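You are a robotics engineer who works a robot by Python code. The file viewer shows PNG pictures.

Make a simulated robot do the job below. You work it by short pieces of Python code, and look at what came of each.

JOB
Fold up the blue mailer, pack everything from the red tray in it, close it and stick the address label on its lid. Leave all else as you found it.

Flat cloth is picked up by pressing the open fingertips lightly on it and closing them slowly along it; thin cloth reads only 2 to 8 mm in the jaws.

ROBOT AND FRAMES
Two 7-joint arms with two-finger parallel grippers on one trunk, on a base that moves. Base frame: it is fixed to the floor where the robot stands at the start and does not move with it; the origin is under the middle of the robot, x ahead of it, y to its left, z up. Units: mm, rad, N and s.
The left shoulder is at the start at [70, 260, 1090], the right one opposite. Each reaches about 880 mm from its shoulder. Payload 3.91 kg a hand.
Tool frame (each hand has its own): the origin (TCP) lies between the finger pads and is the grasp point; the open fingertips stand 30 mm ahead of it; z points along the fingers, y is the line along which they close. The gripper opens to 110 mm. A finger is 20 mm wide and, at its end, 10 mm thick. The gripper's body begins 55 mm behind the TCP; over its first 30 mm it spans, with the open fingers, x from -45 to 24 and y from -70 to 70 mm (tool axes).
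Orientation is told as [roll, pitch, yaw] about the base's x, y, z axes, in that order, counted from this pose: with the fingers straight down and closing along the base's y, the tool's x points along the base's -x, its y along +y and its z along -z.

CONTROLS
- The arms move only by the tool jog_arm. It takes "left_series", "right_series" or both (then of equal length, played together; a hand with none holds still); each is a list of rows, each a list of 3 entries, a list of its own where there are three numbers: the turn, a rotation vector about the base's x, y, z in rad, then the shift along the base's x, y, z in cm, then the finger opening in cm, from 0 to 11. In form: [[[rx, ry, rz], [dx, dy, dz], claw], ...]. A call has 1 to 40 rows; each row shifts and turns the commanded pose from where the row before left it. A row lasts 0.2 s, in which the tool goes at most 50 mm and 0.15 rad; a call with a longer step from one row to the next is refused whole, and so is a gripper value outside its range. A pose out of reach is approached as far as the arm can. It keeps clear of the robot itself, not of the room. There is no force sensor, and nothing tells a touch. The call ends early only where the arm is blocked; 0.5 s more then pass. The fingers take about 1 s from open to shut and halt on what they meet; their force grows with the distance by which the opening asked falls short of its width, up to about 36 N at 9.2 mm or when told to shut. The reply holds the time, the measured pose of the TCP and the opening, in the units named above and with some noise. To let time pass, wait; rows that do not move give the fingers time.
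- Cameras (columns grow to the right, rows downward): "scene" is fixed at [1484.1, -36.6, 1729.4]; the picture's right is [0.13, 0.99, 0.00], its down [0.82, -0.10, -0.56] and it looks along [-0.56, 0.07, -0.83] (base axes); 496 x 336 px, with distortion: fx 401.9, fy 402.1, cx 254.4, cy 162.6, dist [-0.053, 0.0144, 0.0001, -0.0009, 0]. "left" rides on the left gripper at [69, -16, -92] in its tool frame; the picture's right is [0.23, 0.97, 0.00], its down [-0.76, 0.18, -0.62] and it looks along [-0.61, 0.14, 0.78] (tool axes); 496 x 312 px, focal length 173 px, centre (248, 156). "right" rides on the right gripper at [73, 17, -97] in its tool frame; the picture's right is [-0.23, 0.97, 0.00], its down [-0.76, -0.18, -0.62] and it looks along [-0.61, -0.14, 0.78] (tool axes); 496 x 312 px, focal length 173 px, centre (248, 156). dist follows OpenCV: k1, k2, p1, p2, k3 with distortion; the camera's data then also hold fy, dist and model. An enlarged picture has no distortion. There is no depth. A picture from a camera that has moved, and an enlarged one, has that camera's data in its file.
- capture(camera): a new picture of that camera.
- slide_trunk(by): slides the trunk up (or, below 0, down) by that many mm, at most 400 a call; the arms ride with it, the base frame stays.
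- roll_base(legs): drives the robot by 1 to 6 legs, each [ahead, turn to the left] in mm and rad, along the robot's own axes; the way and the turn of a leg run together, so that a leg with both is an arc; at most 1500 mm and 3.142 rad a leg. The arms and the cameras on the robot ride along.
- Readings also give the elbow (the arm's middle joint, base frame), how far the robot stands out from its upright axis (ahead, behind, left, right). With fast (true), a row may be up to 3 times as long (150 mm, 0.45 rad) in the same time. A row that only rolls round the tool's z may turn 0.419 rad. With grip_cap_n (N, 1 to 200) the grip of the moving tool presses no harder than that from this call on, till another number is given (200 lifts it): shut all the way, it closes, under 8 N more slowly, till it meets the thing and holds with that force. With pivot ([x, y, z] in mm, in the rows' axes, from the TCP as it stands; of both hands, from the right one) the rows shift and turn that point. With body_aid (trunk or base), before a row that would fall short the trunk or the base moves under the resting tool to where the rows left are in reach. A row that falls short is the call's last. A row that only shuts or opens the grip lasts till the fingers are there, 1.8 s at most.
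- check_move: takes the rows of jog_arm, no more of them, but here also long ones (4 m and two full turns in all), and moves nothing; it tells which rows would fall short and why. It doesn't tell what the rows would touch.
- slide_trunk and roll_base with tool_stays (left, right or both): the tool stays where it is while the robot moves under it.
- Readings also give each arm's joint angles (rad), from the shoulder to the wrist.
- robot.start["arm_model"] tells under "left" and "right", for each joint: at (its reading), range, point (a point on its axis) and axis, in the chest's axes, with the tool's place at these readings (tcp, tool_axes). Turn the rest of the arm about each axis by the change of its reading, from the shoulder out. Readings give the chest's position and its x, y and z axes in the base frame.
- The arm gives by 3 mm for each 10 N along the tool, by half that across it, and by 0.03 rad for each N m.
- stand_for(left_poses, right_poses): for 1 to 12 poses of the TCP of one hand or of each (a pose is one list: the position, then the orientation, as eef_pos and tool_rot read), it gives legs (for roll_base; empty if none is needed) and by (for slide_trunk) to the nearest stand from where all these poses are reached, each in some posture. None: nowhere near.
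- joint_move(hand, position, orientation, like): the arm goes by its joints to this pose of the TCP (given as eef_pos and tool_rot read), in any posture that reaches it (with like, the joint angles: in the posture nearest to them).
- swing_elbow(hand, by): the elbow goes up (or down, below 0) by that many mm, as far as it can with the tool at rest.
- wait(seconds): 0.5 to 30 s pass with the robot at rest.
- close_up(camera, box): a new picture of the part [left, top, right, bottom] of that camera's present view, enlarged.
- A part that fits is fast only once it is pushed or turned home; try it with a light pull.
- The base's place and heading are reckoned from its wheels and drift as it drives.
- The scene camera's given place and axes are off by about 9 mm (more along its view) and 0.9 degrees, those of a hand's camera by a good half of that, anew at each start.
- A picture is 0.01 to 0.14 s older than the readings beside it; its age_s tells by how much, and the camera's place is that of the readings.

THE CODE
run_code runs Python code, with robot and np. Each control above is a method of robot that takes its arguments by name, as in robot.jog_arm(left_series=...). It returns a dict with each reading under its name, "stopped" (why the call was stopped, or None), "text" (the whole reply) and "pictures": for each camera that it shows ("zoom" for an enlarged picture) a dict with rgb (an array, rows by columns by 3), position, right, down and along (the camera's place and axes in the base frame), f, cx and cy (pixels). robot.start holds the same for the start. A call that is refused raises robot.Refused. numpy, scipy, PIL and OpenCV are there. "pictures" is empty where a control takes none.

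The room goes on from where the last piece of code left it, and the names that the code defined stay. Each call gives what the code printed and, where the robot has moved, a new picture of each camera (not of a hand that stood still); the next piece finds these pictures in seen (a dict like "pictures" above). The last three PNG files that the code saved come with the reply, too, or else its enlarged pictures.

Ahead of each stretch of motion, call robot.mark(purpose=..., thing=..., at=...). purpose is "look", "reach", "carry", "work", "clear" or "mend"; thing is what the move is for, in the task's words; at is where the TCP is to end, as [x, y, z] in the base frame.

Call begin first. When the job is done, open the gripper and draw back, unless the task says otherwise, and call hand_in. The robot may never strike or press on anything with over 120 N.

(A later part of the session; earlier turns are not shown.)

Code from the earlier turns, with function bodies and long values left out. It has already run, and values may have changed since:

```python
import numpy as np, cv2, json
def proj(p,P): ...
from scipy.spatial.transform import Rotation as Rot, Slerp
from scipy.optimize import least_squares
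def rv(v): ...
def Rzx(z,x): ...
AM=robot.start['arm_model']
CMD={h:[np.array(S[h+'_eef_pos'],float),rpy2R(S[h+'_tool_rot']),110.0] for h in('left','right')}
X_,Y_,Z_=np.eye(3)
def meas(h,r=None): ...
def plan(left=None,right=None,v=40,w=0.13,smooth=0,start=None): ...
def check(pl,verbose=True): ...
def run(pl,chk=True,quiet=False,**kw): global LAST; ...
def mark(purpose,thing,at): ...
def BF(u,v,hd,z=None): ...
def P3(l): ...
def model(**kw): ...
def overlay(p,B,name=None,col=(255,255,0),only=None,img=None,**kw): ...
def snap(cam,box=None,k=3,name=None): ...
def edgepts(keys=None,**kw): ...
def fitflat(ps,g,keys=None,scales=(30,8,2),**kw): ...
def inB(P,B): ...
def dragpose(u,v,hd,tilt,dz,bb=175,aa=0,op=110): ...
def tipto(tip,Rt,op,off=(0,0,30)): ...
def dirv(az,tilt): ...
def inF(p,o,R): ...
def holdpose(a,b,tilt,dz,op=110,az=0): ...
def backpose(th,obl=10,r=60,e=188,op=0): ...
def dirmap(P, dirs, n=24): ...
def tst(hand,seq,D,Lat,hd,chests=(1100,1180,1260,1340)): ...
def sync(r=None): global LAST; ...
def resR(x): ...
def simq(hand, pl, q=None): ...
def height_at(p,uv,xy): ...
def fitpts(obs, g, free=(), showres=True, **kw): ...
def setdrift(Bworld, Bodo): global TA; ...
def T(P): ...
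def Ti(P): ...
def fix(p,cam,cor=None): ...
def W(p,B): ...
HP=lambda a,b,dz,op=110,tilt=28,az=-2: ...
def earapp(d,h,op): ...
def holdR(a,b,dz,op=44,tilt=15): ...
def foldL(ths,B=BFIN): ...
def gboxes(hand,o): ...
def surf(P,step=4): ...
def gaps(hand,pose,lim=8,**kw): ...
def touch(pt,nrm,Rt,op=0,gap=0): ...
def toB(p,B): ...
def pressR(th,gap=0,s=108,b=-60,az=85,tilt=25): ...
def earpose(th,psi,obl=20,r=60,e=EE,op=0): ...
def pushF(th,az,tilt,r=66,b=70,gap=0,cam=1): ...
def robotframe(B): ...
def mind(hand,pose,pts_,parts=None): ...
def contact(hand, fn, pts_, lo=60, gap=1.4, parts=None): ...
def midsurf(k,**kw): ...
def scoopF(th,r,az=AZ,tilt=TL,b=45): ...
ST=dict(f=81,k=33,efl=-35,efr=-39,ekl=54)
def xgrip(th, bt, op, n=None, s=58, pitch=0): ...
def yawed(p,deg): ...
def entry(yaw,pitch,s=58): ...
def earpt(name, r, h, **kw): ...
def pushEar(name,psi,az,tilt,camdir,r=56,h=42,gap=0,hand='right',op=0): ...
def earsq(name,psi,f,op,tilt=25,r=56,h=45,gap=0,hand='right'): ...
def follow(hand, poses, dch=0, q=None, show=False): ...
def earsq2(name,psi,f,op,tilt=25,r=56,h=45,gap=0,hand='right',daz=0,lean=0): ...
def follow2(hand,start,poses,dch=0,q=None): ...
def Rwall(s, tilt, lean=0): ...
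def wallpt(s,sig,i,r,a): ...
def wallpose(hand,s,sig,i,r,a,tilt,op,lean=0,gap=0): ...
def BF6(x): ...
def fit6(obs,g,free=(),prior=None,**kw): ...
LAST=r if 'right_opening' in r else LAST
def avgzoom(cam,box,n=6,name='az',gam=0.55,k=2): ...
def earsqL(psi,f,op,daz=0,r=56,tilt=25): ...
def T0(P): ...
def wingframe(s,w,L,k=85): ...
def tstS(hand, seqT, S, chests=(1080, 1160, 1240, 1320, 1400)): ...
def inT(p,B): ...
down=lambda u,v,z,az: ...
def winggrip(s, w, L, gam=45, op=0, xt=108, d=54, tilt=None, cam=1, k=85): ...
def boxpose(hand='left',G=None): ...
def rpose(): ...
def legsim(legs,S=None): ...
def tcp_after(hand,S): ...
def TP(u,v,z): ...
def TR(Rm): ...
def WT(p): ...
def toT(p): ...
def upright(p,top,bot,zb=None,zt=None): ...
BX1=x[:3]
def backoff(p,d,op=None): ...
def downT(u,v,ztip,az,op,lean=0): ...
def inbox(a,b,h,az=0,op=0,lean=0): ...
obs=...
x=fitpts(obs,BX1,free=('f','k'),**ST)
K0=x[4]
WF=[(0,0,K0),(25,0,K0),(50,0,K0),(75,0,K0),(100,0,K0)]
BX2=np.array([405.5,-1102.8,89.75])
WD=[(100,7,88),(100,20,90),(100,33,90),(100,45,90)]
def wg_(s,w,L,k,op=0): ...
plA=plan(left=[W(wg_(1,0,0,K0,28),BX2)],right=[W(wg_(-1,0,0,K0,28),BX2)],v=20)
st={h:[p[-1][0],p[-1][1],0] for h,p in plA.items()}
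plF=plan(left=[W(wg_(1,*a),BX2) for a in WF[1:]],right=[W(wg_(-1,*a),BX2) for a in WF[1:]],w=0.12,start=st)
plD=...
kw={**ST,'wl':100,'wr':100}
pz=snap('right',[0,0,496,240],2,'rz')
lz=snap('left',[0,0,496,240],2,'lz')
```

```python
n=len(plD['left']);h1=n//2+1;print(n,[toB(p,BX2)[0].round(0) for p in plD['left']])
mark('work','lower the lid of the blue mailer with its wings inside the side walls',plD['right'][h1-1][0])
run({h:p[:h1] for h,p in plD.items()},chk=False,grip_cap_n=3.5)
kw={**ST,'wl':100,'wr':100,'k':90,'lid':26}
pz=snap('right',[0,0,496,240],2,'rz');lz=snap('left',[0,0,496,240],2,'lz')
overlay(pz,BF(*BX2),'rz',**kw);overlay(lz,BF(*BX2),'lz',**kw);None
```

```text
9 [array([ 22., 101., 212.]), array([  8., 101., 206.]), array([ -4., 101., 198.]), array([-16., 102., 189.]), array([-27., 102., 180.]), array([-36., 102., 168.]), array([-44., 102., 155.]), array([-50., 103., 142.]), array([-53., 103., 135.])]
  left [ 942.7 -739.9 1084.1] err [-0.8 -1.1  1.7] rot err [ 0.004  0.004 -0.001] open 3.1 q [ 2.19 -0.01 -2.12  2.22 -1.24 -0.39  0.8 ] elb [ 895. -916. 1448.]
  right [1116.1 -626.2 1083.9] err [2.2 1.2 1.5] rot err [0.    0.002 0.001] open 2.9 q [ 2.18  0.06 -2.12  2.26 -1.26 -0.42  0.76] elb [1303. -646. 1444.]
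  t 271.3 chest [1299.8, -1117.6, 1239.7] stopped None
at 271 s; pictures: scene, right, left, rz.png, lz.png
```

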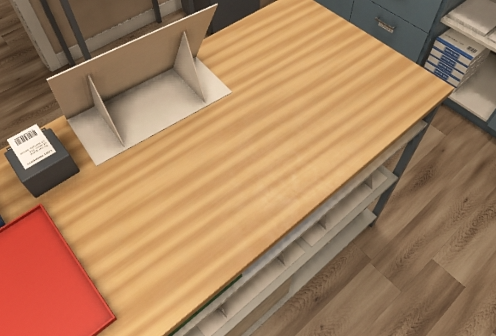

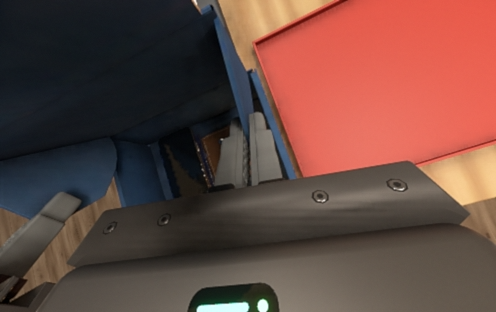

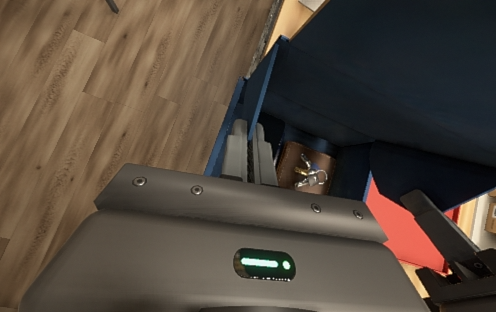

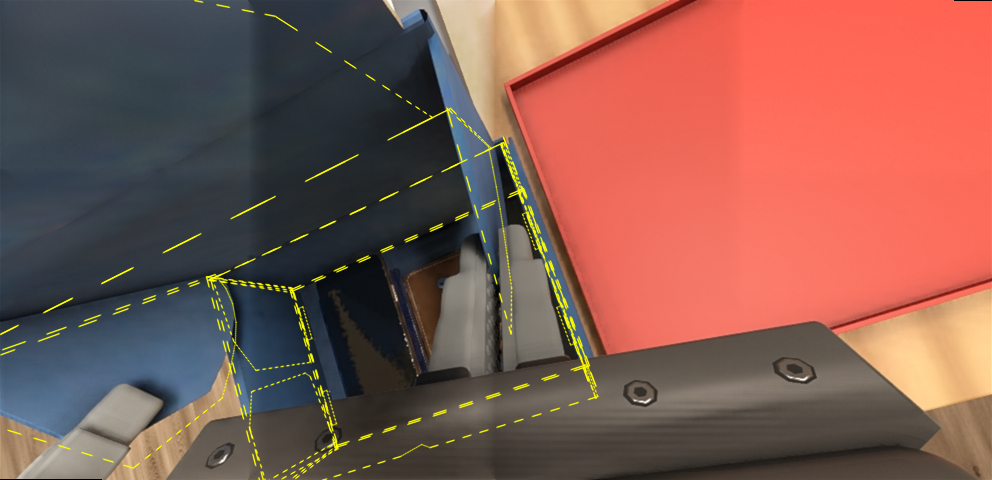

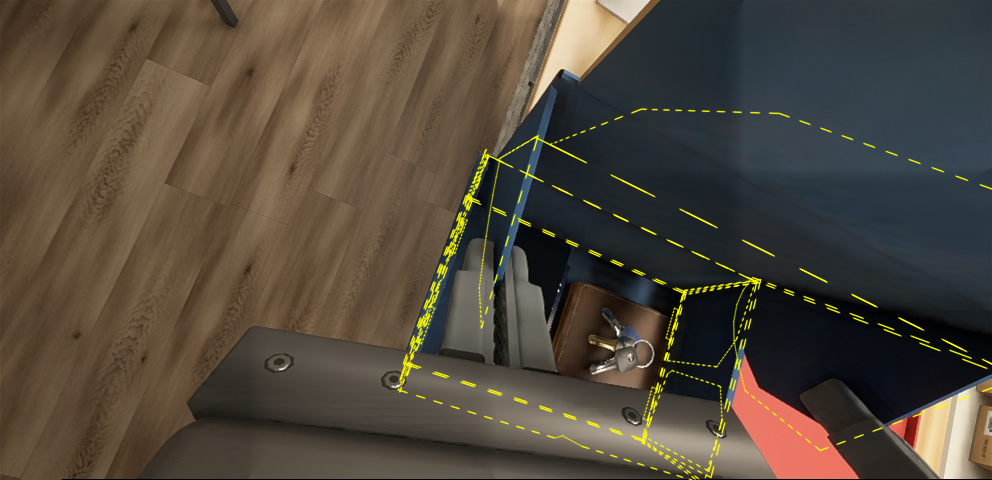

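```python
pL=snap('left',[0,0,496,312],2,'cL');pR=snap('right',[0,0,496,312],2,'cR')
for h in('left','right'):
    p=toB(meas(h),BX2);print(h,p[0].round(1),p[1].round(2).tolist(),p[2])
print(LAST['text'])
print(K0)
```

```text
left [-27.7 103.  181.2] [[0.72, 0.16, 0.67], [0.16, -0.99, 0.06], [0.67, 0.07, -0.74]] 3.1
right [ -27.4 -104.3  181. ] [[0.73, -0.16, 0.67], [-0.16, -0.99, -0.06], [0.67, -0.07, -0.74]] 2.9
time: 271.3
left_eef_pos: [942.7, -739.9, 1084.1]
left_tool_rot: [0.088, 0.738, -0.772]
left_opening: 3.1
left_joint angles: [2.19, -0.009, -2.122, 2.224, -1.244, -0.387, 0.801]
left_elbow: [895.3, -916.3, 1447.7]
right_eef_pos: [1116.1, -626.2, 1083.9]
right_tool_rot: [-0.09, 0.733, -1.212]
right_opening: 2.9
right_joint angles: [2.176, 0.065, -2.115, 2.262, -1.262, -0.417, 0.764]
right_elbow: [1302.8, -646.0, 1444.1]
left joints allow a turn about the tool's z of: [3.665, -2.094]
right joints allow a turn about the tool's z of: [2.269, -3.665]
trunk travel left (down, up): [-750.0, 190.0]
robot x, y, heading: [1301.5, -1115.7, 2.148]
stands out: [540.0, 284.0, 328.0, 341.0]
chest position: [1299.8, -1117.6, 1239.7]
chest axes: [[-0.5448, 0.8386, 0.0003], [-0.8386, -0.5448, 0.0], [0.0002, -0.0002, 1.0]]
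85.20597912988026
at 271 s; pictures: cL.png, cR.png
```

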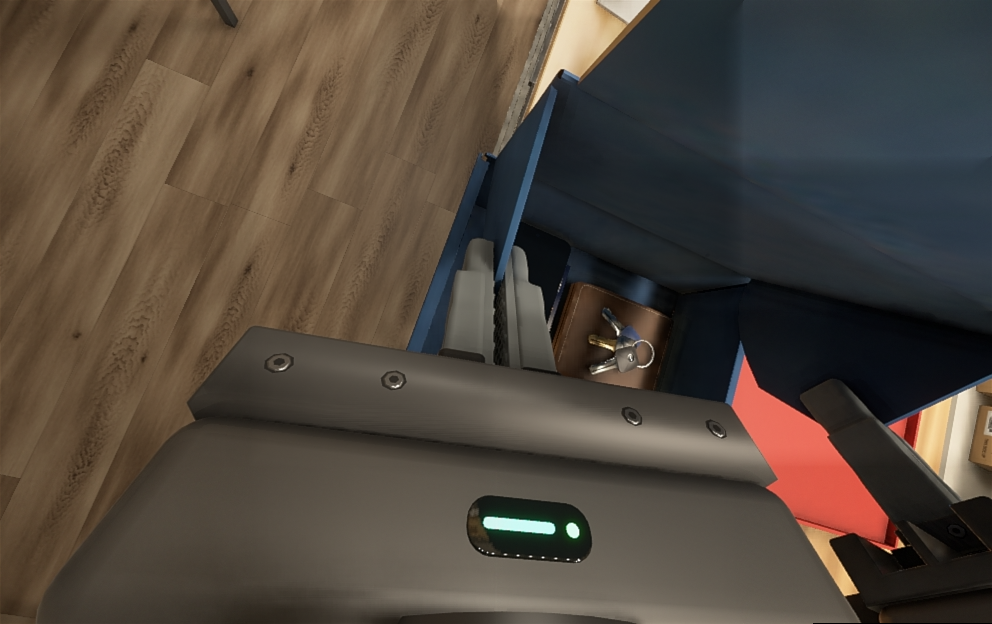

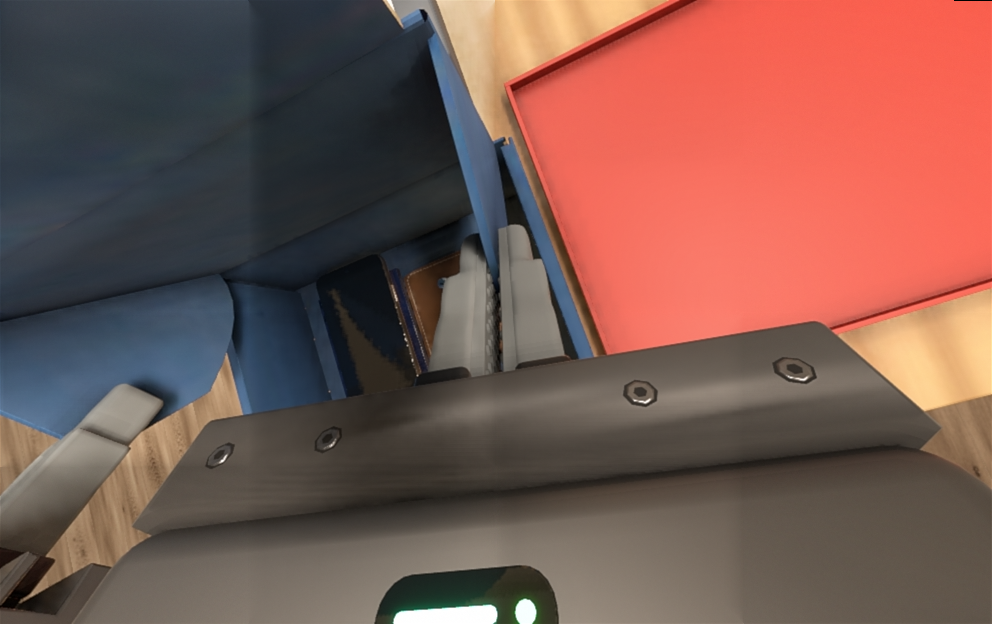

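```python
def gam(img,g=0.55): return (255*(img/255.)**g).astype(np.uint8)
for nm,p in(('oL',pL),('oR',pR)):
    img=gam(p['rgb']).copy()
    overlay(p,BF(*BX2),img=img,col=(255,255,0),only=('lid','w','back','flap'),**{**ST,'k':90,'lid':26,'wl':100,'wr':100})
    overlay(p,BF(*BX2),nm,img=img,col=(255,0,255),only=('lid','w','back','flap'),**{**ST,'k':88,'lid':18,'wl':100,'wr':100})
```

```text
at 271 s; pictures: oL.png, oR.png
```

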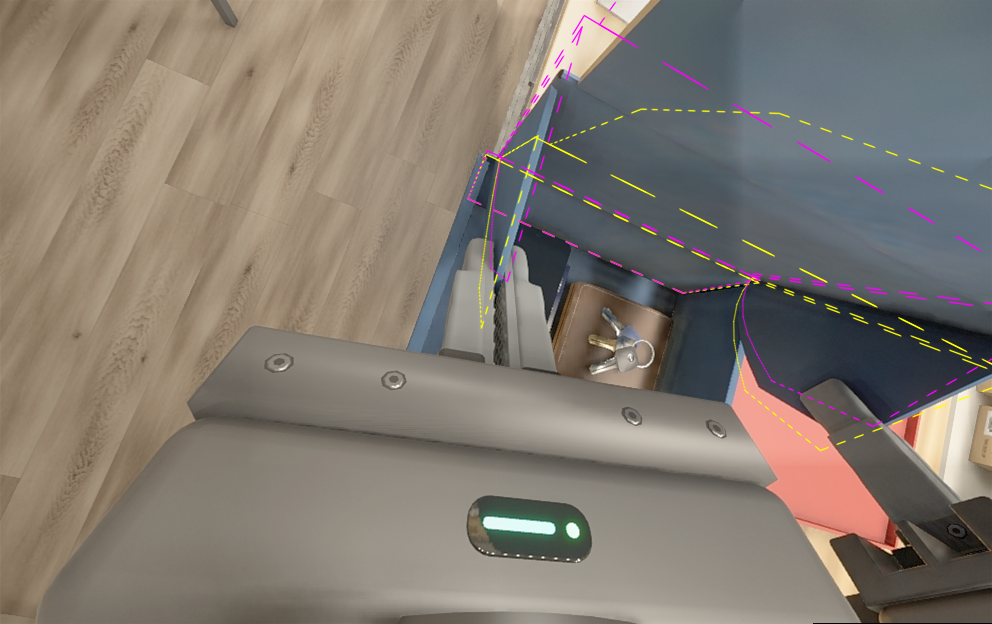

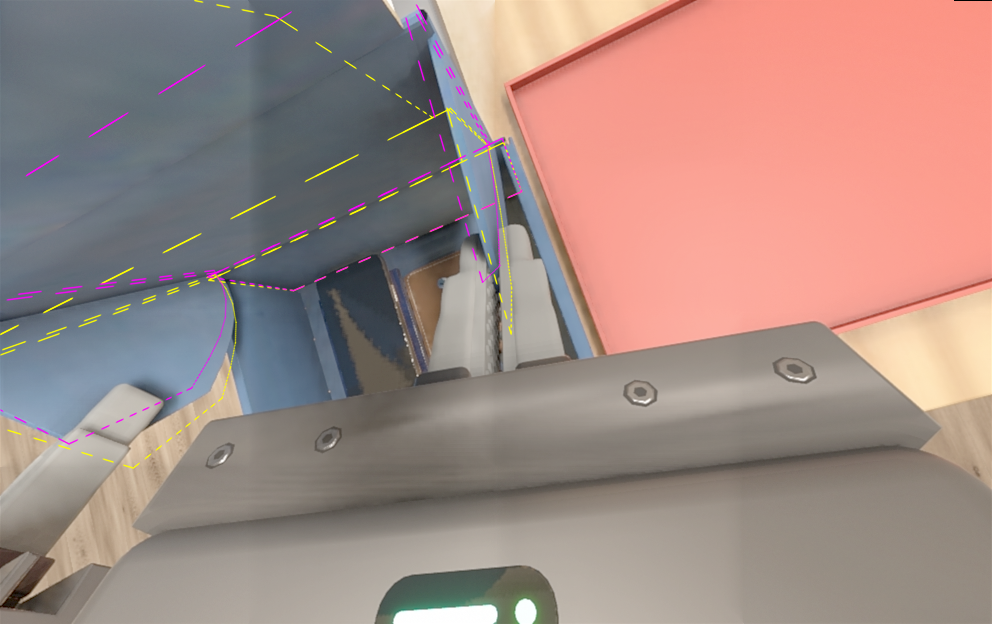

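```python
a=avgzoom('left',[350,150,496,242],name='a1',gam=0.5);b=avgzoom('right',[0,150,146,242],name='a2',gam=0.7)
a=fix(a,'left');b=fix(b,'right')
for L_,k_ in((18,88),(17,90),(19,88)):
  for h,s in(('left',1),('right',-1)):
    p=toB(meas(h),BX2);o_,ex,ed=wingframe(s,100,L_,k_)
    print(L_,k_,h,[ (round((p[0]+p[1][:,2]*t-o_)@ex),round((p[0]+p[1][:,2]*t-o_)@ed)) for t in(0,18,30)], np.degrees(np.arctan2(-p[1][:,2]@ed,-p[1][:,2]@ex)).round(1))
```

```text
18 88 left [(126, 81), (110, 73), (99, 67)] 26.6
18 88 right [(125, 80), (109, 72), (98, 67)] 26.3
17 90 left [(126, 76), (110, 68), (99, 63)] 25.6
17 90 right [(126, 76), (110, 68), (99, 63)] 25.3
19 88 left [(127, 79), (111, 71), (100, 66)] 25.6
19 88 right [(127, 78), (110, 71), (100, 65)] 25.3
at 271 s; pictures: a1.png, a2.png
```

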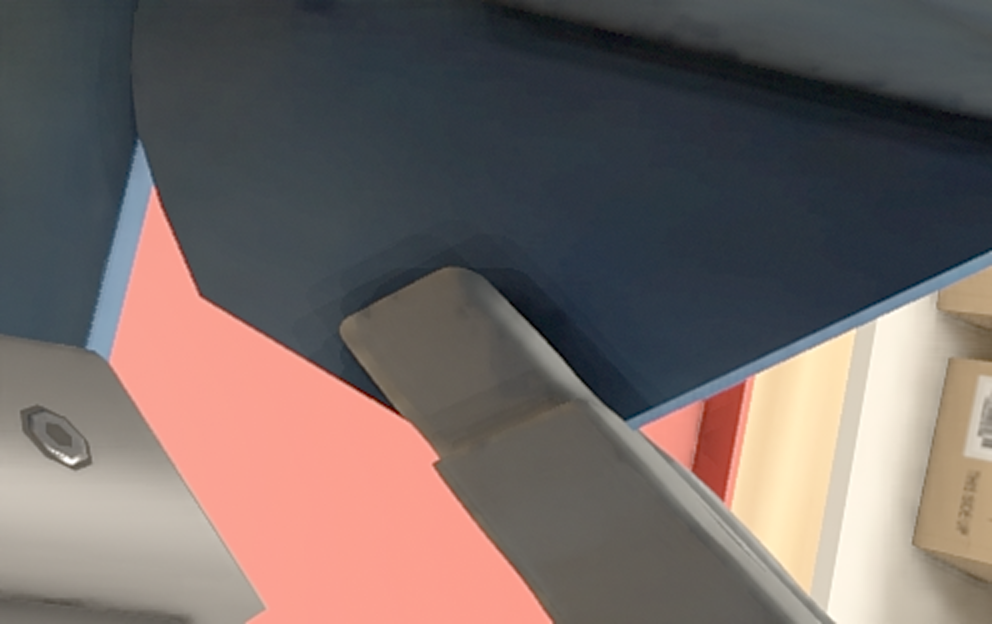

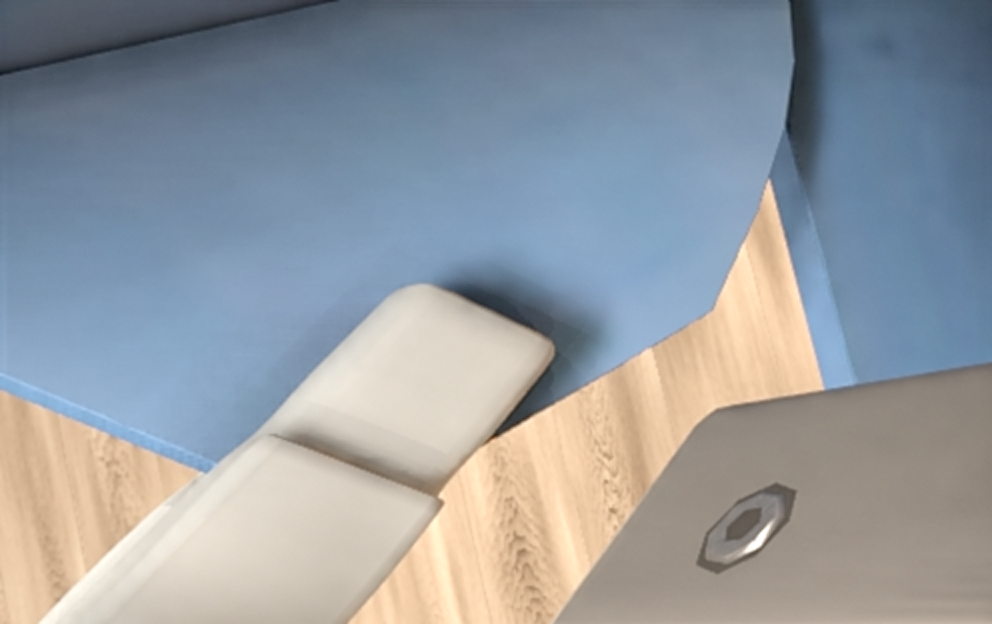

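```python
c=fix(avgzoom('left',[220,20,330,89],name='a3',gam=0.6),'left');d=fix(avgzoom('right',[170,0,300,82],name='a4',gam=0.7),'right')
print(a['rgb'].shape,c['rgb'].shape)
for j in robot.start['arm_model']['right']['joints'] if 'joints' in robot.start['arm_model']['right'] else []: print(j['range'])
```

```text
(312, 496, 3) (312, 496, 3)
at 271 s; pictures: a3.png, a4.png
```

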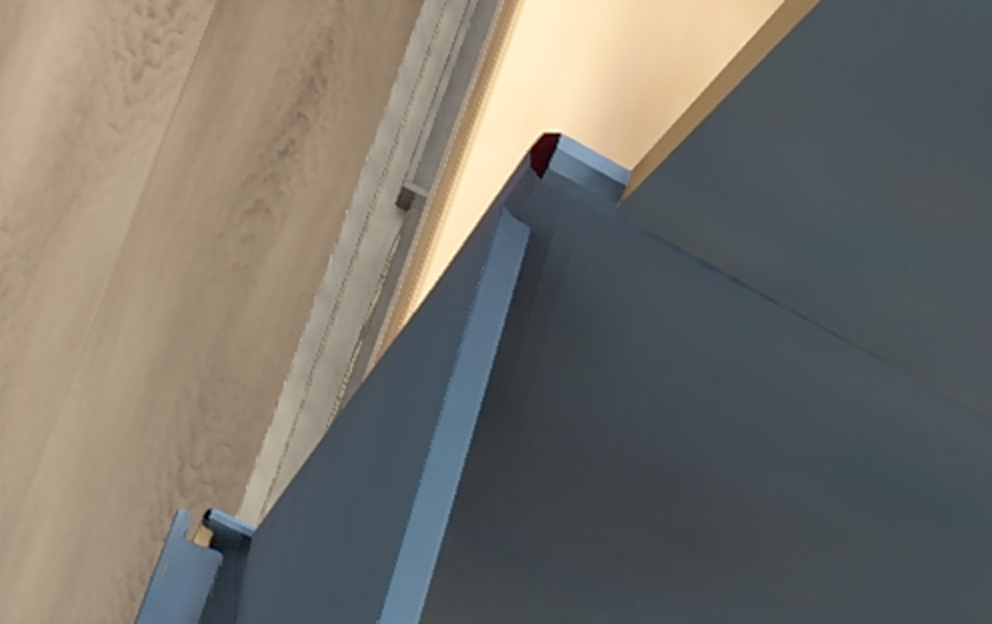

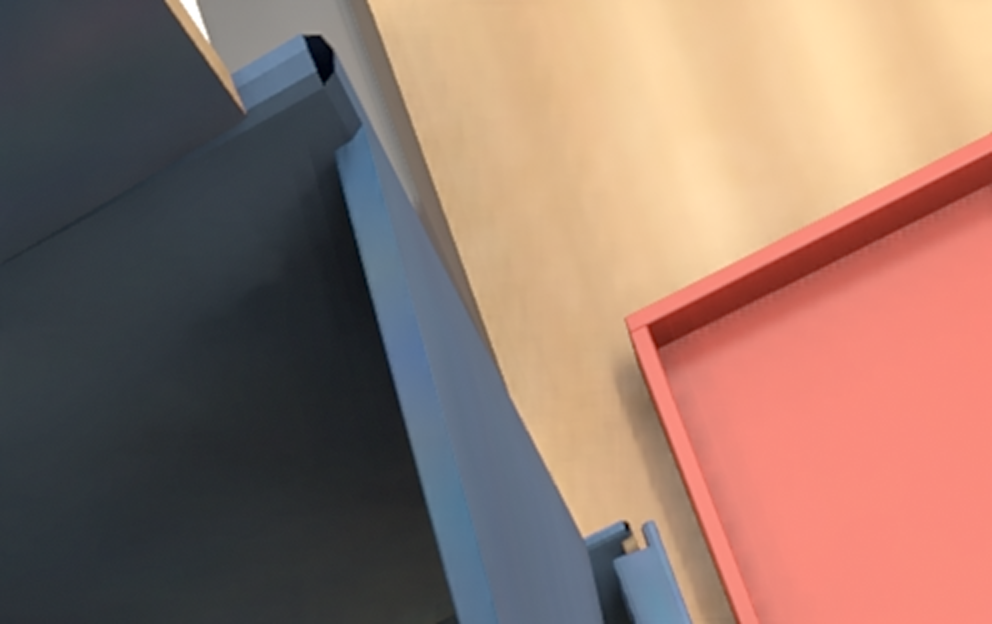

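```python
h2=lambda x,y:np.array([x,y])/2.
obs=[(c,('lid',1),h2(543,155)),(c,('back',2),h2(206,517)),(d,('lid',3),h2(319,57)),(d,('back',3),h2(627,526)),(a,('wr',6),h2(201,296)),(b,('wl',6),h2(714,311))]
M=model(**ST);print(M['lid'],M['back'])
obs=[(c,('lid',2),h2(543,155)),(c,('back',2),h2(206,517)),(d,('lid',3),h2(319,57)),(d,('back',3),h2(627,526)),(a,('wr',6),h2(201,296)),(b,('wl',6),h2(714,311))]
print(M['back'][2],M['back'][3])
x=fitpts(obs,BX2,free=('lid','k','wl','wr'),**{**ST,'wl':100,'wr':100,'k':89,'lid':17})
def fitang(obs,B,free,**kw):
    o,R=BF(*B)
    def f(x):
        A=dict(kw);A.update(dict(zip(free,x)));M=model(**A)
        return np.concatenate([proj(p,o+R@M[P[0]][P[1]])-uv for p,P,uv in obs])
    s=least_squares(f,[kw[k] for k in free]);print(dict(zip(free,s.x.round(1))),s.fun.round(0));return s.x
fitang(obs,BX2,('lid','k','wl','wr'),**{**ST,'wl':100,'wr':100,'k':89,'lid':17})
print(AM['right']['range'])
```

```text
[[  86.62510146 -114.5          82.42313662]
 [  86.62510146  114.5          82.42313662]
 [  99.95513107  114.5         241.3651396 ]
 [  99.95513107 -114.5         241.3651396 ]] [[  79.60489778 -123.           -1.28299661]
 [  79.60489778  123.           -1.28299661]
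 [  86.62510146  123.           82.42313662]
 [  86.62510146 -123.           82.42313662]]
[ 86.62510146 123.          82.42313662] [  86.62510146 -123.           82.42313662]
fit [  407.1 -1129.3    90.3    39.8    69.5    98.2    96.7] {'lid': np.float64(39.8), 'k': np.float64(69.5), 'wl': np.float64(98.2), 'wr': np.float64(96.7)} res [ 4.  1.  0.  2. -3.  3. -2.  3.  4. -6. -1. -1.]
{'lid': np.float64(20.6), 'k': np.float64(89.6), 'wl': np.float64(103.7), 'wr': np.float64(100.1)} [  3.  -9.   0.  -3. -14.  15.  -3.   6.   1.  -1.  -2.  -2.]
[[-1.15192, 2.96706], [-0.40143, 2.56563], [-2.56563, 2.56563], [0.03491, 2.51327], [-1.46608, 1.46608], [-2.00713, 2.00713], [-3.00197, 3.00197]]
at 271 s; pictures: none, as the robot has not moved
```

```python
L1,K1=20.5,89.7
hinge=model(**{**ST,'k':K1})['lid'][0]*[1,0,1];print(hinge)
P0={h:toB(CMD[h],BX2) for h in CMD}
for h,s in(('left',1),('right',-1)):
    p=P0[h];o_,ex,ed=wingframe(s,100,L1,K1)
    print(h,p[0].round(1),[ (round((p[0]+p[1][:,2]*t-o_)@ex),round((p[0]+p[1][:,2]*t-o_)@ed)) for t in(0,18,30)], np.degrees(np.arctan2(-p[1][:,2]@ed,-p[1][:,2]@ex)).round(1))
def lidpose(h,dL,frac=1.0,op=0,piv=10):
    p=P0[h];s=1 if h=='left' else -1
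    Rr=rv(-Y_*np.radians(dL));c=p[0]+p[1][:,2]*piv;c2=hinge+Rr@(c-hinge);R2=Rr@p[1]
    R2=R2@rv(Y_*np.radians(dL*(1-frac))*np.sign((R2.T@Y_)[1]))
    return [c2-R2[:,2]*piv,R2,op]
for frac in(1,0.7,0.4):
  for dL in(25,30):
    for h in CMD:
        seq=[W(lidpose(h,t,frac),BX2) for t in np.linspace(0,dL,7)[1:]]
        e=lidpose(h,dL,frac)
        print(frac,dL,h,e[0].round(0),e[1][:,2].round(2),follow2(h,CMD[h],seq),gaps(h,e,6,**{**ST,'k':K1,'lid':L1+dL,'wl':100,'wr':100}))
```

```text
[80.03984015 -0.         82.6061789 ]
left [-27.2 101.8 179.6] [(128, 70), (112, 63), (101, 58)] 22.1
right [ -27.2 -101.8  179.6] [(128, 70), (112, 63), (101, 58)] 22.1
1 25 left [-58. 102. 125.] [ 0.92  0.06 -0.39] (np.float64(53.0), np.float64(0.03), np.int64(2), array([ 2.09, -0.37, -2.45,  2.31, -1.44, -0.77,  1.45]), array([1004., -855., 1391.])) tip+/wl -1, fin+/wl -1, tip-/wl 1, fin-/wl 1
1 25 right [ -58. -102.  125.] [ 0.92 -0.06 -0.39] (np.float64(50.8), np.float64(0.03), np.int64(2), array([ 2.09, -0.37, -2.51,  2.34, -1.44, -0.81,  1.49]), array([1180., -739., 1390.])) tip+/wr 1, fin+/wr 1, tip-/wr -1, fin-/wr -1
1 30 left [-61. 102. 113.] [ 0.95  0.06 -0.31] (np.float64(77.1), np.float64(0.03), np.int64(2), array([ 2.05, -0.37, -2.5 ,  2.27, -1.44, -0.83,  1.44]), array([1000., -850., 1378.])) tip+/wl -1, fin+/wl -1, tip-/wl 1, fin-/wl 1
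1 30 right [ -61. -102.  113.] [ 0.95 -0.06 -0.31] (np.float64(75.2), np.float64(0.03), np.int64(3), array([ 2.06, -0.37, -2.54,  2.3 , -1.44, -0.84,  1.48]), array([1178., -735., 1380.])) tip+/wr 1, fin+/wr 1, tip-/wr -1, fin-/wr -1
0.7 25 left [-58. 102. 126.] [ 0.86  0.04 -0.5 ] (np.float64(22.3), np.float64(0.03), np.int64(2), array([ 2.09, -0.37, -2.41,  2.35, -1.44, -0.73,  1.46]), array([1006., -855., 1391.])) tip+/wl -1, fin+/wl -1, tip-/wl 1, fin-/wl 1
0.7 25 right [ -58. -102.  126.] [ 0.86 -0.04 -0.5 ] (np.float64(20.2), np.float64(0.03), np.int64(2), array([ 2.09, -0.37, -2.47,  2.39, -1.44, -0.78,  1.51]), array([1180., -740., 1390.])) tip+/wr 1, fin+/wr 1, tip-/wr -1, fin-/wr -1
0.7 30 left [-61. 102. 114.] [ 0.89  0.03 -0.45] (np.float64(40.4), np.float64(0.03), np.int64(2), array([ 2.06, -0.37, -2.45,  2.32, -1.44, -0.78,  1.46]), array([1002., -851., 1381.])) tip+/wl -1, fin+/wl -1, tip-/wl 1, fin-/wl 1
0.7 30 right [ -61. -102.  114.] [ 0.89 -0.03 -0.45] (np.float64(38.5), np.float64(0.03), np.int64(2), array([ 2.06, -0.37, -2.51,  2.36, -1.44, -0.83,  1.51]), array([1178., -735., 1379.])) tip+/wr 1, fin+/wr 1, tip-/wr -1, fin-/wr -1
0.4 25 left [-57. 102. 127.] [ 0.79  0.02 -0.61] (np.float64(0.0), np.float64(0.03), np.int64(5), array([ 2.08, -0.3 , -2.33,  2.37, -1.43, -0.7 ,  1.38]), array([ 980., -859., 1393.])) tip+/wl -1, fin+/wl -1, tip-/wl 1, fin-/wl 1
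0.4 25 right [ -57. -102.  127.] [ 0.79 -0.02 -0.61] (np.float64(0.0), np.float64(0.03), np.int64(5), array([ 2.07, -0.27, -2.37,  2.41, -1.44, -0.75,  1.39]), array([1201., -710., 1393.])) tip+/wr 1, fin+/wr 1, tip-/wr -1, fin-/wr -1
0.4 30 left [-60. 102. 116.] [ 0.81  0.01 -0.58] (np.float64(3.6), np.float64(0.03), np.int64(2), array([ 2.06, -0.37, -2.41,  2.37, -1.44, -0.75,  1.48]), array([1003., -851., 1381.])) tip+/wl -1, fin+/wl -1, tip-/wl 1, fin-/wl 1
0.4 30 right [ -60. -102.  116.] [ 0.81 -0.01 -0.58] (np.float64(1.8), np.float64(0.03), np.int64(2), array([ 2.06, -0.37, -2.47,  2.41, -1.44, -0.8 ,  1.53]), array([1177., -736., 1380.])) tip+/wr 1, fin+/wr 1, tip-/wr -1, fin-/wr -1
at 271 s; pictures: none, as the robot has not moved
```

```python
def wg2(s,w,L,g,op=0,xt=128,d=70):
    gr=np.radians(g);return winggrip(s,w,L,g,op=op,k=K1,xt=xt-18*np.cos(gr),d=d-18*np.sin(gr))
for h,s in(('left',1),('right',-1)):
    p=wg2(s,100,L1,22.1);print(h,(p[0]-P0[h][0]).round(1),np.degrees(np.linalg.norm(Rot.from_matrix(p[1].T@P0[h][1]).as_rotvec())).round(2) if 'Rot' in globals() else (p[1]-P0[h][1]).round(3))
for Lend,gend,wend in((48,5,92),(48,3,92),(50,2,92),(46,6,92)):
  for h,s in(('left',1),('right',-1)):
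    ts=np.linspace(0,1,7)[1:]
    seqB=[wg2(s,100+(wend-100)*max(0,(t-0.6)/0.4),L1+(Lend-L1)*t,22.1+(gend-22.1)*t) for t in ts]
    e=seqB[-1];seqB+=[[e[0]-e[1][:,2]*42,e[1],14]]
    print(Lend,gend,h,e[0].round(0),e[1][:,2].round(2),follow2(h,CMD[h],[W(p,BX2) for p in seqB[:-1]])[:4],follow2(h,CMD[h],[W(p,BX2) for p in seqB])[:3],gaps(h,e,8,**{**ST,'k':K1,'lid':Lend,'wl':wend,'wr':wend}))
```

```text
left [-0.1 -0.8 -0.6] 0.33
right [-0.1  0.8 -0.6] 0.33
48 5 left [-60. 111. 117.] [ 0.8   0.   -0.61] (np.float64(0.0), np.float64(0.03), np.int64(5), array([ 2.06, -0.34, -2.4 ,  2.39, -1.44, -0.76,  1.32])) (np.float64(13.0), np.float64(0.03), np.int64(4)) cam/flap 6, tip+/wl -0, fin+/wl -0, tip-/wl -0, fin-/wl -0
48 5 right [ -60. -111.  117.] [ 0.8  -0.   -0.61] (np.float64(0.0), np.float64(0.03), np.int64(5), array([ 2.05, -0.31, -2.44,  2.43, -1.44, -0.81,  1.34])) (np.float64(21.4), np.float64(0.03), np.int64(4)) cam/flap 6, tip+/wr -0, fin+/wr -0, tip-/wr -0, fin-/wr -0
48 3 left [-60. 111. 117.] [ 0.77  0.   -0.63] (np.float64(0.0), np.float64(0.04), np.int64(5), array([ 2.05, -0.27, -2.34,  2.39, -1.42, -0.74,  1.22])) (np.float64(9.0), np.float64(0.03), np.int64(4)) cam/flap 5, tip-/il 8, tip+/wl -0, fin+/wl -0, tip-/wl -0, fin-/wl 0
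48 3 right [ -60. -111.  117.] [ 0.77 -0.   -0.63] (np.float64(0.0), np.float64(0.03), np.int64(5), array([ 2.04, -0.23, -2.37,  2.42, -1.44, -0.79,  1.23])) (np.float64(21.0), np.float64(0.03), np.int64(4)) cam/flap 5, tip+/ir 8, tip+/wr -0, fin+/wr 0, tip-/wr -0, fin-/wr -0
50 2 left [-61. 111. 112.] [ 0.78  0.   -0.62] (np.float64(0.0), np.float64(0.03), np.int64(5), array([ 2.04, -0.32, -2.38,  2.39, -1.44, -0.76,  1.29])) (np.float64(11.1), np.float64(0.03), np.int64(4)) cam/flap 5, tip-/efl 4, tip-/sl 6, tip-/il 3, tip+/wl -0, fin+/wl -0, tip-/wl -0, fin-/wl -0
50 2 right [ -61. -111.  112.] [ 0.78 -0.   -0.62] (np.float64(0.0), np.float64(0.03), np.int64(5), array([ 2.04, -0.29, -2.43,  2.42, -1.44, -0.81,  1.31])) (np.float64(20.1), np.float64(0.03), np.int64(4)) cam/flap 5, tip+/efr 4, tip+/sr 6, tip+/ir 3, tip+/wr -0, fin+/wr -0, tip-/wr -0, fin-/wr -0
46 6 left [-59. 111. 122.] [ 0.78  0.   -0.62] (np.float64(0.0), np.float64(0.03), np.int64(5), array([ 2.06, -0.28, -2.35,  2.39, -1.43, -0.73,  1.25])) (np.float64(11.0), np.float64(0.03), np.int64(4)) cam/flap 7, tip+/wl -0, fin+/wl -0, tip-/wl -0, fin-/wl -0
46 6 right [ -59. -111.  122.] [ 0.78 -0.   -0.62] (np.float64(0.0), np.float64(0.03), np.int64(5), array([ 2.06, -0.25, -2.39,  2.43, -1.44, -0.79,  1.26])) (np.float64(18.2), np.float64(0.03), np.int64(4)) cam/flap 7, tip+/wr -0, fin+/wr -0, tip-/wr -0, fin-/wr -0
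at 271 s; pictures: none, as the robot has not moved
```

```python
Lend,gend,wend=48,6,92
for dch in(0,40,80,120,160):
  for h,s in(('left',1),('right',-1)):
    ts=np.linspace(0,1,7)[1:]
    seqB=[wg2(s,100+(wend-100)*max(0,(t-0.6)/0.4),L1+(Lend-L1)*t,22.1+(gend-22.1)*t) for t in ts]
    e=seqB[-1];seqB+=[[e[0]-e[1][:,2]*42,e[1],14]]
    print(dch,h,follow2(h,CMD[h],[W(p,BX2) for p in seqB[:-1]],dch)[:4],follow2(h,CMD[h],[W(p,BX2) for p in seqB],dch)[:4])
```

```text
0 left (np.float64(0.4), np.float64(0.03), np.int64(2), array([ 2.06, -0.37, -2.43,  2.4 , -1.44, -0.77,  1.36])) (np.float64(16.0), np.float64(0.03), np.int64(4), array([ 2.15, -0.37, -2.32,  2.48, -1.44, -0.66,  1.39]))
0 right (np.float64(0.0), np.float64(0.03), np.int64(5), array([ 2.06, -0.36, -2.48,  2.43, -1.44, -0.82,  1.4 ])) (np.float64(22.6), np.float64(0.03), np.int64(4), array([ 2.13, -0.37, -2.38,  2.48, -1.44, -0.71,  1.41]))
40 left (np.float64(7.9), np.float64(0.03), np.int64(2), array([ 1.95, -0.37, -2.49,  2.32, -1.44, -0.83,  1.34])) (np.float64(24.3), np.float64(0.03), np.int64(2), array([ 2.05, -0.37, -2.4 ,  2.44, -1.44, -0.75,  1.39]))
40 right (np.float64(7.5), np.float64(0.03), np.int64(3), array([ 1.95, -0.37, -2.54,  2.35, -1.44, -0.86,  1.38])) (np.float64(27.2), np.float64(0.03), np.int64(3), array([ 2.02, -0.37, -2.54,  2.48, -1.44, -0.89,  1.46]))
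80 left (np.float64(13.2), np.float64(0.03), np.int64(3), array([ 1.83, -0.37, -2.54,  2.23, -1.44, -0.87,  1.3 ])) (np.float64(34.0), np.float64(0.03), np.int64(3), array([ 1.9 , -0.37, -2.54,  2.36, -1.44, -0.89,  1.39]))
80 right (np.float64(17.5), np.float64(0.03), np.int64(3), array([ 1.83, -0.3 , -2.54,  2.25, -1.44, -0.92,  1.26])) (np.float64(29.8), np.float64(0.03), np.int64(3), array([ 1.92, -0.37, -2.54,  2.39, -1.44, -0.87,  1.4 ]))
120 left (np.float64(24.2), np.float64(0.03), np.int64(3), array([ 1.73, -0.37, -2.54,  2.12, -1.44, -0.87,  1.24])) (np.float64(35.2), np.float64(0.03), np.int64(3), array([ 1.8 , -0.37, -2.54,  2.26, -1.44, -0.88,  1.32]))
120 right (np.float64(22.8), np.float64(0.03), np.int64(3), array([ 1.7 , -0.23, -2.54,  2.14, -1.44, -1.  ,  1.14])) (np.float64(37.7), np.float64(0.03), np.int64(3), array([ 1.82, -0.37, -2.54,  2.29, -1.44, -0.86,  1.34]))
160 left (np.float64(21.6), np.float64(0.03), np.int64(3), array([ 1.57, -0.25, -2.54,  2.  , -1.44, -1.03,  1.08])) (np.float64(40.6), np.float64(0.03), np.int64(3), array([ 1.69, -0.35, -2.54,  2.15, -1.44, -0.9 ,  1.24]))
160 right (np.float64(22.4), np.float64(0.03), np.int64(3), array([ 1.56, -0.18, -2.54,  2.03, -1.44, -1.09,  1.05])) (np.float64(43.9), np.float64(0.03), np.int64(3), array([ 1.67, -0.26, -2.54,  2.17, -1.44, -0.98,  1.17]))
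at 271 s; pictures: none, as the robot has not moved
```

```python
print(rpose())
def flapfr(al,ph,k=None):
    k=K1 if k is None else k
    hg=model(**{**ST,'k':k})['lid'][0]*[1,0,1];a_=np.radians(al);f_=np.radians(al-ph)
    cr=hg+159.5*np.array([-np.cos(a_),0,np.sin(a_)]);e=np.array([-np.cos(f_),0,np.sin(f_)]);n=np.array([np.sin(f_),0,np.cos(f_)])
    return cr,e,n
def Rtilt(t): t=np.radians(t);return Rzx(np.array([np.sin(t),0,-np.cos(t)]),np.array([np.cos(t),0,np.sin(t)]))
def flappose(al,ph,r,t,op=60,b=0,off=0):
    cr,e,n=flapfr(al,ph);c=cr+e*r+n*(1.4+off)+Y_*b;Rt=Rtilt(t)
    # the tip's edge nearest to the flap
    xs=10 if Rt[:,0]@n<0 else -10
    return [c-Rt@np.array([xs,0,30.]),Rt,op]
FS=[(42,0,62,5),(42,40,60,10),(41,75,55,18),(37,95,48,24),(30,104,44,25),(24,104,42,25)]
seqF=[flappose(*f) for f in FS]
for f,p in zip(FS,seqF): print(f,p[0].round(0),gaps('right',p,8,**{**ST,'k':K1,'lid':180-K1-f[0],'flap':f[1],'wl':90,'wr':90}))
seqS=[tipto([96,50,h_],Rtilt(0),80) for h_ in(140,47)]
for back in(-30,0,50,100,150):
    print(back,'flap',tst('right',seqF,538+back,-10,0,(1160,1240,1320,1400)),'| steady',tst('left',seqS,538+back,-10,0,(1160,1240,1320,1400)))
```

```text
[  394.69254461 -1641.30654275    89.63577519]
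(42, 0, 62, 5) [-76.   0. 263.] tip+/flap 2, tip-/flap 2
(42, 40, 60, 10) [-94.   0. 224.] tip+/flap 3, tip-/flap 3
(41, 75, 55, 18) [-105.    0.  183.] tip+/flap 4, tip-/flap 4
(37, 95, 48, 24) [-95.   0. 162.] tip+/flap 4, tip-/flap 4
(30, 104, 44, 25) [-93.   0. 143.] tip+/flap 4, tip-/flap 4
(24, 104, 42, 25) [-96.   0. 129.] tip+/flap 5, tip-/flap 5
-30 flap  0.20  0.22  0.12  0.04 | steady  0.11  0.31  0.19  0.26
0 flap  0.31  0.20  0.24  0.21 | steady  0.17  0.23  0.22  0.14
50 flap  0.08  0.16  0.24  0.26 | steady  0.03  0.03  0.08  0.09
100 flap  0.23  0.27  0.31  0.29 | steady -1.00 -1.00 -1.00 -1.00
150 flap  0.03  0.20  0.22  0.27 | steady -1.00 -1.00 -1.00 -1.00
at 271 s; pictures: none, as the robot has not moved
```

```python
def sideR(az,down,roll=0,cam=1):
    # fingers toward azimuth az (blank frame), 'down' below level; roll 0: closing axis upright, camera to the left of the fingers (cam=1) or right
    a_=np.radians(az);d_=np.radians(down);z=np.array([np.cos(a_)*np.cos(d_),np.sin(a_)*np.cos(d_),-np.sin(d_)]);x=cam*np.array([-np.sin(a_),np.cos(a_),0])
    return Rzx(z,x)@rv(Z_*np.radians(roll))
for back in(0,45,100):
    for down in(15,35,55):
      for cam in(1,-1):
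        s_=[tipto([97,75,45],sideR(-90,down,0,cam),40)]
        print(back,'steady down',down,'cam',cam,tst('left',s_,538+back,-10,0,(1160,1240,1320,1400)))
for back in(-30,0,45,100):
    for az in(-90,-65,-45):
      for cam in(1,-1):
        s_=[tipto([218,18,73],sideR(az,10,0,cam),40)]
        print(back,'label az',az,'cam',cam,tst('left',s_,538+back,-10,0,(1080,1160,1240,1320,1400)))
```

```text
0 steady down 15 cam 1  1.00  0.77  0.82  0.25
0 steady down 15 cam -1  0.51  0.54  0.77  0.23
0 steady down 35 cam 1  0.84  0.82  0.83  0.70
0 steady down 35 cam -1  0.50  0.58  0.55  0.66
0 steady down 55 cam 1  0.62  0.63  0.69  0.65
0 steady down 55 cam -1  0.21  0.41  0.58  0.65
45 steady down 15 cam 1  0.87  0.79  0.34 -1.00
45 steady down 15 cam -1  0.60  0.66  0.34 -1.00
45 steady down 35 cam 1  0.52  0.76  0.67  0.15
45 steady down 35 cam -1  0.54  0.48  0.65  0.18
45 steady down 55 cam 1  0.61  0.57  0.58  0.43
45 steady down 55 cam -1  0.47  0.56  0.55  0.45
100 steady down 15 cam 1  0.44 -1.00 -1.00 -1.00
100 steady down 15 cam -1  0.27 -1.00 -1.00 -1.00
100 steady down 35 cam 1  0.54  0.38 -1.00 -1.00
100 steady down 35 cam -1  0.29  0.23 -1.00 -1.00
100 steady down 55 cam 1  0.30  0.26 -1.00 -1.00
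100 steady down 55 cam -1  0.29  0.26 -1.00 -1.00
-30 label az -90 cam 1  0.69  0.59 -1.00 -1.00 -1.00
-30 label az -90 cam -1  0.45  0.46 -1.00 -1.00 -1.00
-30 label az -65 cam 1  0.92  0.88  0.83  0.73  0.38
-30 label az -65 cam -1  0.51  0.64  0.67  0.68  0.37
-30 label az -45 cam 1  0.88  0.88  0.86  0.77  0.63
-30 label az -45 cam -1  0.40  0.62  0.64  0.70  0.62
0 label az -90 cam 1  0.22 -1.00 -1.00 -1.00 -1.00
0 label az -90 cam -1  0.15 -1.00 -1.00 -1.00 -1.00
0 label az -65 cam 1  0.85  0.81  0.74  0.61 -1.00
0 label az -65 cam -1  0.45  0.67  0.63  0.58 -1.00
0 label az -45 cam 1  0.88  0.85  0.81  0.72  0.56
0 label az -45 cam -1  0.48  0.46  0.65  0.65  0.56
45 label az -90 cam 1 -1.00 -1.00 -1.00 -1.00 -1.00
45 label az -90 cam -1 -1.00 -1.00 -1.00 -1.00 -1.00
45 label az -65 cam 1  0.72  0.67  0.49 -1.00 -1.00
45 label az -65 cam -1  0.61  0.52  0.37 -1.00 -1.00
45 label az -45 cam 1  0.80  0.77  0.71  0.59 -1.00
45 label az -45 cam -1  0.51  0.60  0.58  0.57 -1.00
100 label az -90 cam 1 -1.00 -1.00 -1.00 -1.00 -1.00
100 label az -90 cam -1 -1.00 -1.00 -1.00 -1.00 -1.00
100 label az -65 cam 1 -1.00 -1.00 -1.00 -1.00 -1.00
100 label az -65 cam -1 -1.00 -1.00 -1.00 -1.00 -1.00
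100 label az -45 cam 1  0.66  0.61  0.50 -1.00 -1.00
100 label az -45 cam -1  0.55  0.51  0.47 -1.00 -1.00
at 271 s; pictures: none, as the robot has not moved
```

```python
Lend,gend,wend=48,4.5,93
ts=np.linspace(0,1,9)[1:]
SQ={h:[wg2(s,100+(wend-100)*max(0,(t-0.55)/0.45),L1+(Lend-L1)*t,22.1+(gend-22.1)*t) for t in ts] for h,s in(('left',1),('right',-1))}
pl=plan(left=[W(p,BX2) for p in SQ['left']],right=[W(p,BX2) for p in SQ['right']],v=12,w=0.05)
print(len(pl['left']),check(pl))
for h in pl: print(gaps(h,toB(pl[h][-1],BX2),8,**{**ST,'k':K1,'lid':Lend,'wl':wend,'wr':wend}))
if check(pl,False):
    mark('work','lid of the blue mailer',pl['right'][-1][0]);r=run(pl,chk=False)
```

```text
check(8 rows): every row is in reach
8 True
cam/flap 6, tip+/wl 0, fin+/wl 0, tip-/wl -0, fin-/wl -0
cam/flap 6, tip+/wr -0, fin+/wr -0, tip-/wr 0, fin-/wr 0
  left [ 954.2 -772.1 1021. ] err [-1.  -1.4  1. ] rot err [ 0.     0.    -0.002] open 3.0 q [ 2.1  -0.35 -2.41  2.4  -1.36 -0.75  1.3 ] elb [ 998. -856. 1394.]
  right [1139.5 -651.5 1020.3] err [ 1.1 -0.6  0.3] rot err [-0.003  0.002  0.002] open 3.2 q [ 2.09 -0.32 -2.46  2.44 -1.37 -0.81  1.33] elb [1188. -728. 1392.]
  t 273.5 chest [1299.4, -1118.3, 1237.2] stopped None
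at 274 s; pictures: scene, right, left
```

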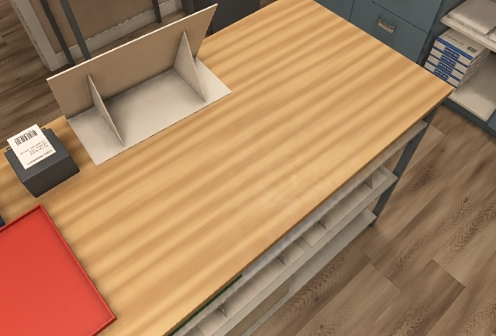

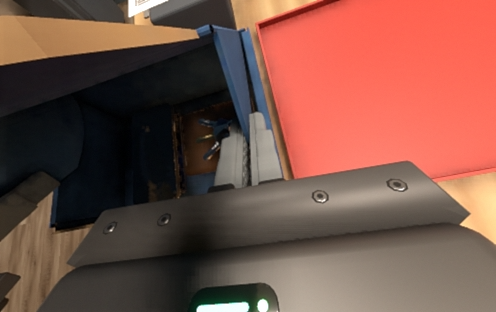

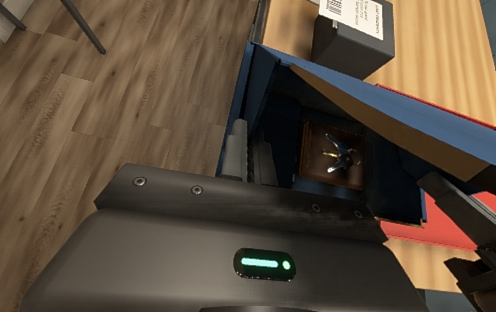

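```python
pL=snap('left',[124,0,496,240],3,'cL');pR=snap('right',[0,0,372,240],3,'cR')
for nm,p in(('oL',pL),('oR',pR)):
    img=gam(p['rgb'],0.45).copy()
    overlay(p,BF(*BX2),nm,img=img,col=(255,255,0),only=('lid','w','back','flap','s','front'),**{**ST,'k':K1,'lid':47,'wl':93,'wr':93})
```

```text
at 274 s; pictures: cR.png, oL.png, oR.png
```

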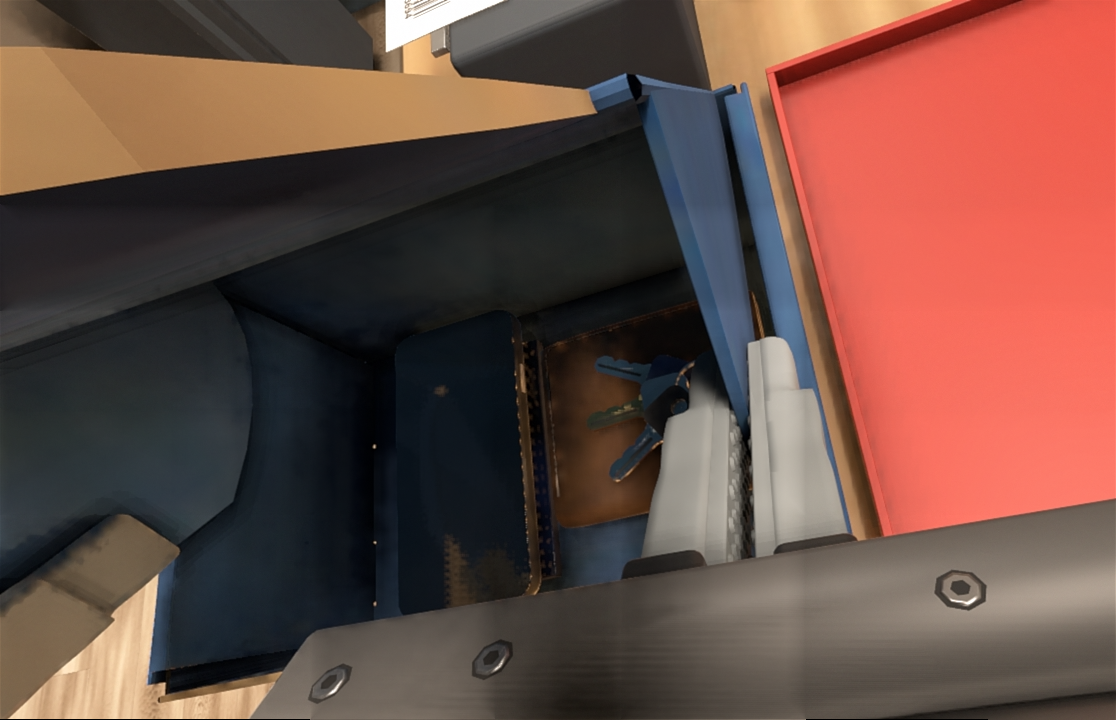

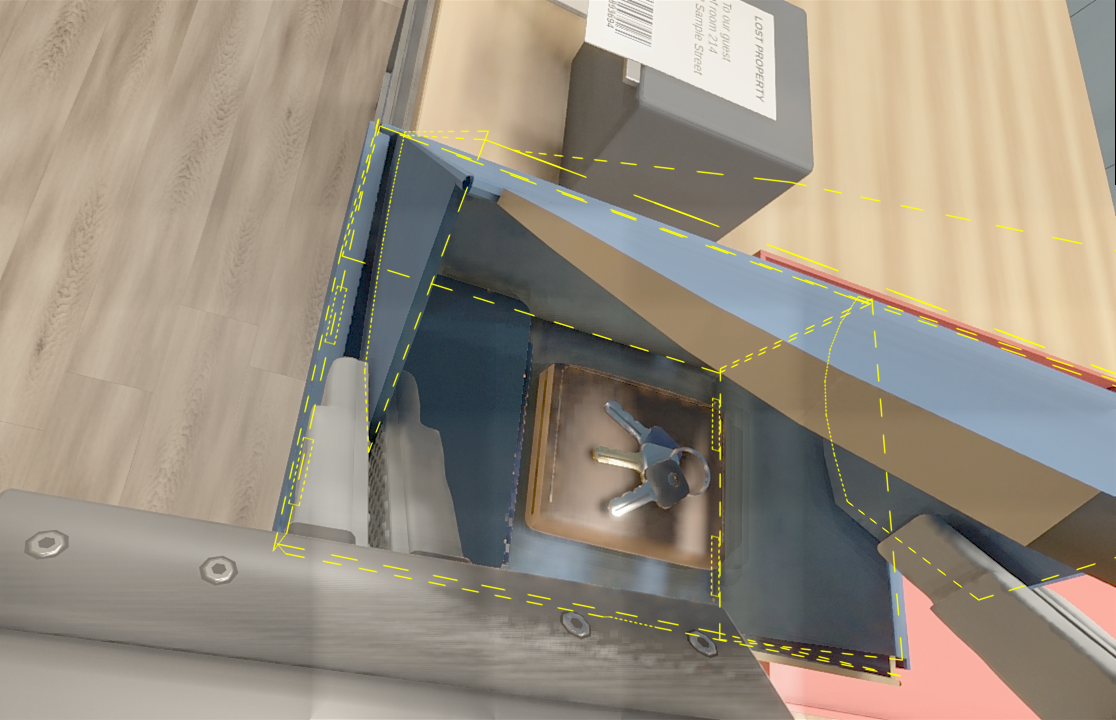

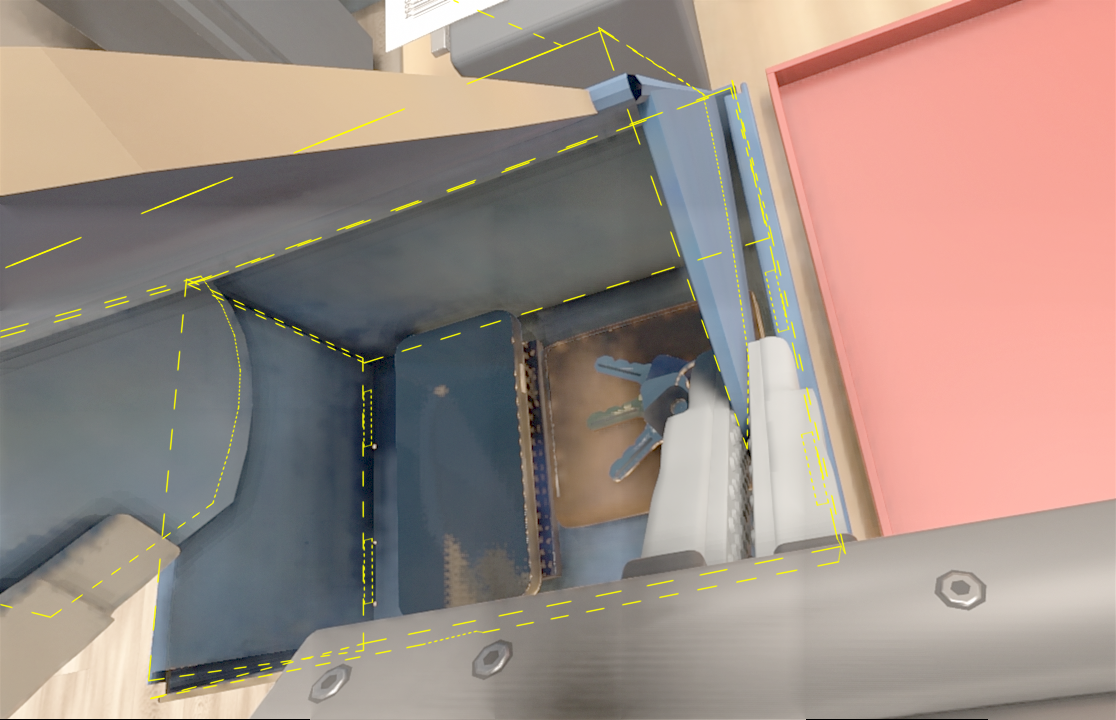

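```python
e={h:toB(CMD[h],BX2) for h in CMD}
for t in(0,10,20,30,40,50):
    print(t,[gaps(h,[e[h][0]+[-t,0,0],e[h][1],26],7,**{**ST,'k':K1,'lid':47,'wl':88,'wr':88}) for h in e])
```

```text
0 ['cam/flap 6, tip-/wl 7, fin-/wl 7', 'cam/flap 6, tip+/wr 7, fin+/wr 7']
10 ['tip-/wl 7', 'tip+/wr 7']
20 ['', '']
30 ['', '']
40 ['', '']
50 ['', '']
at 274 s; pictures: none, as the robot has not moved
```

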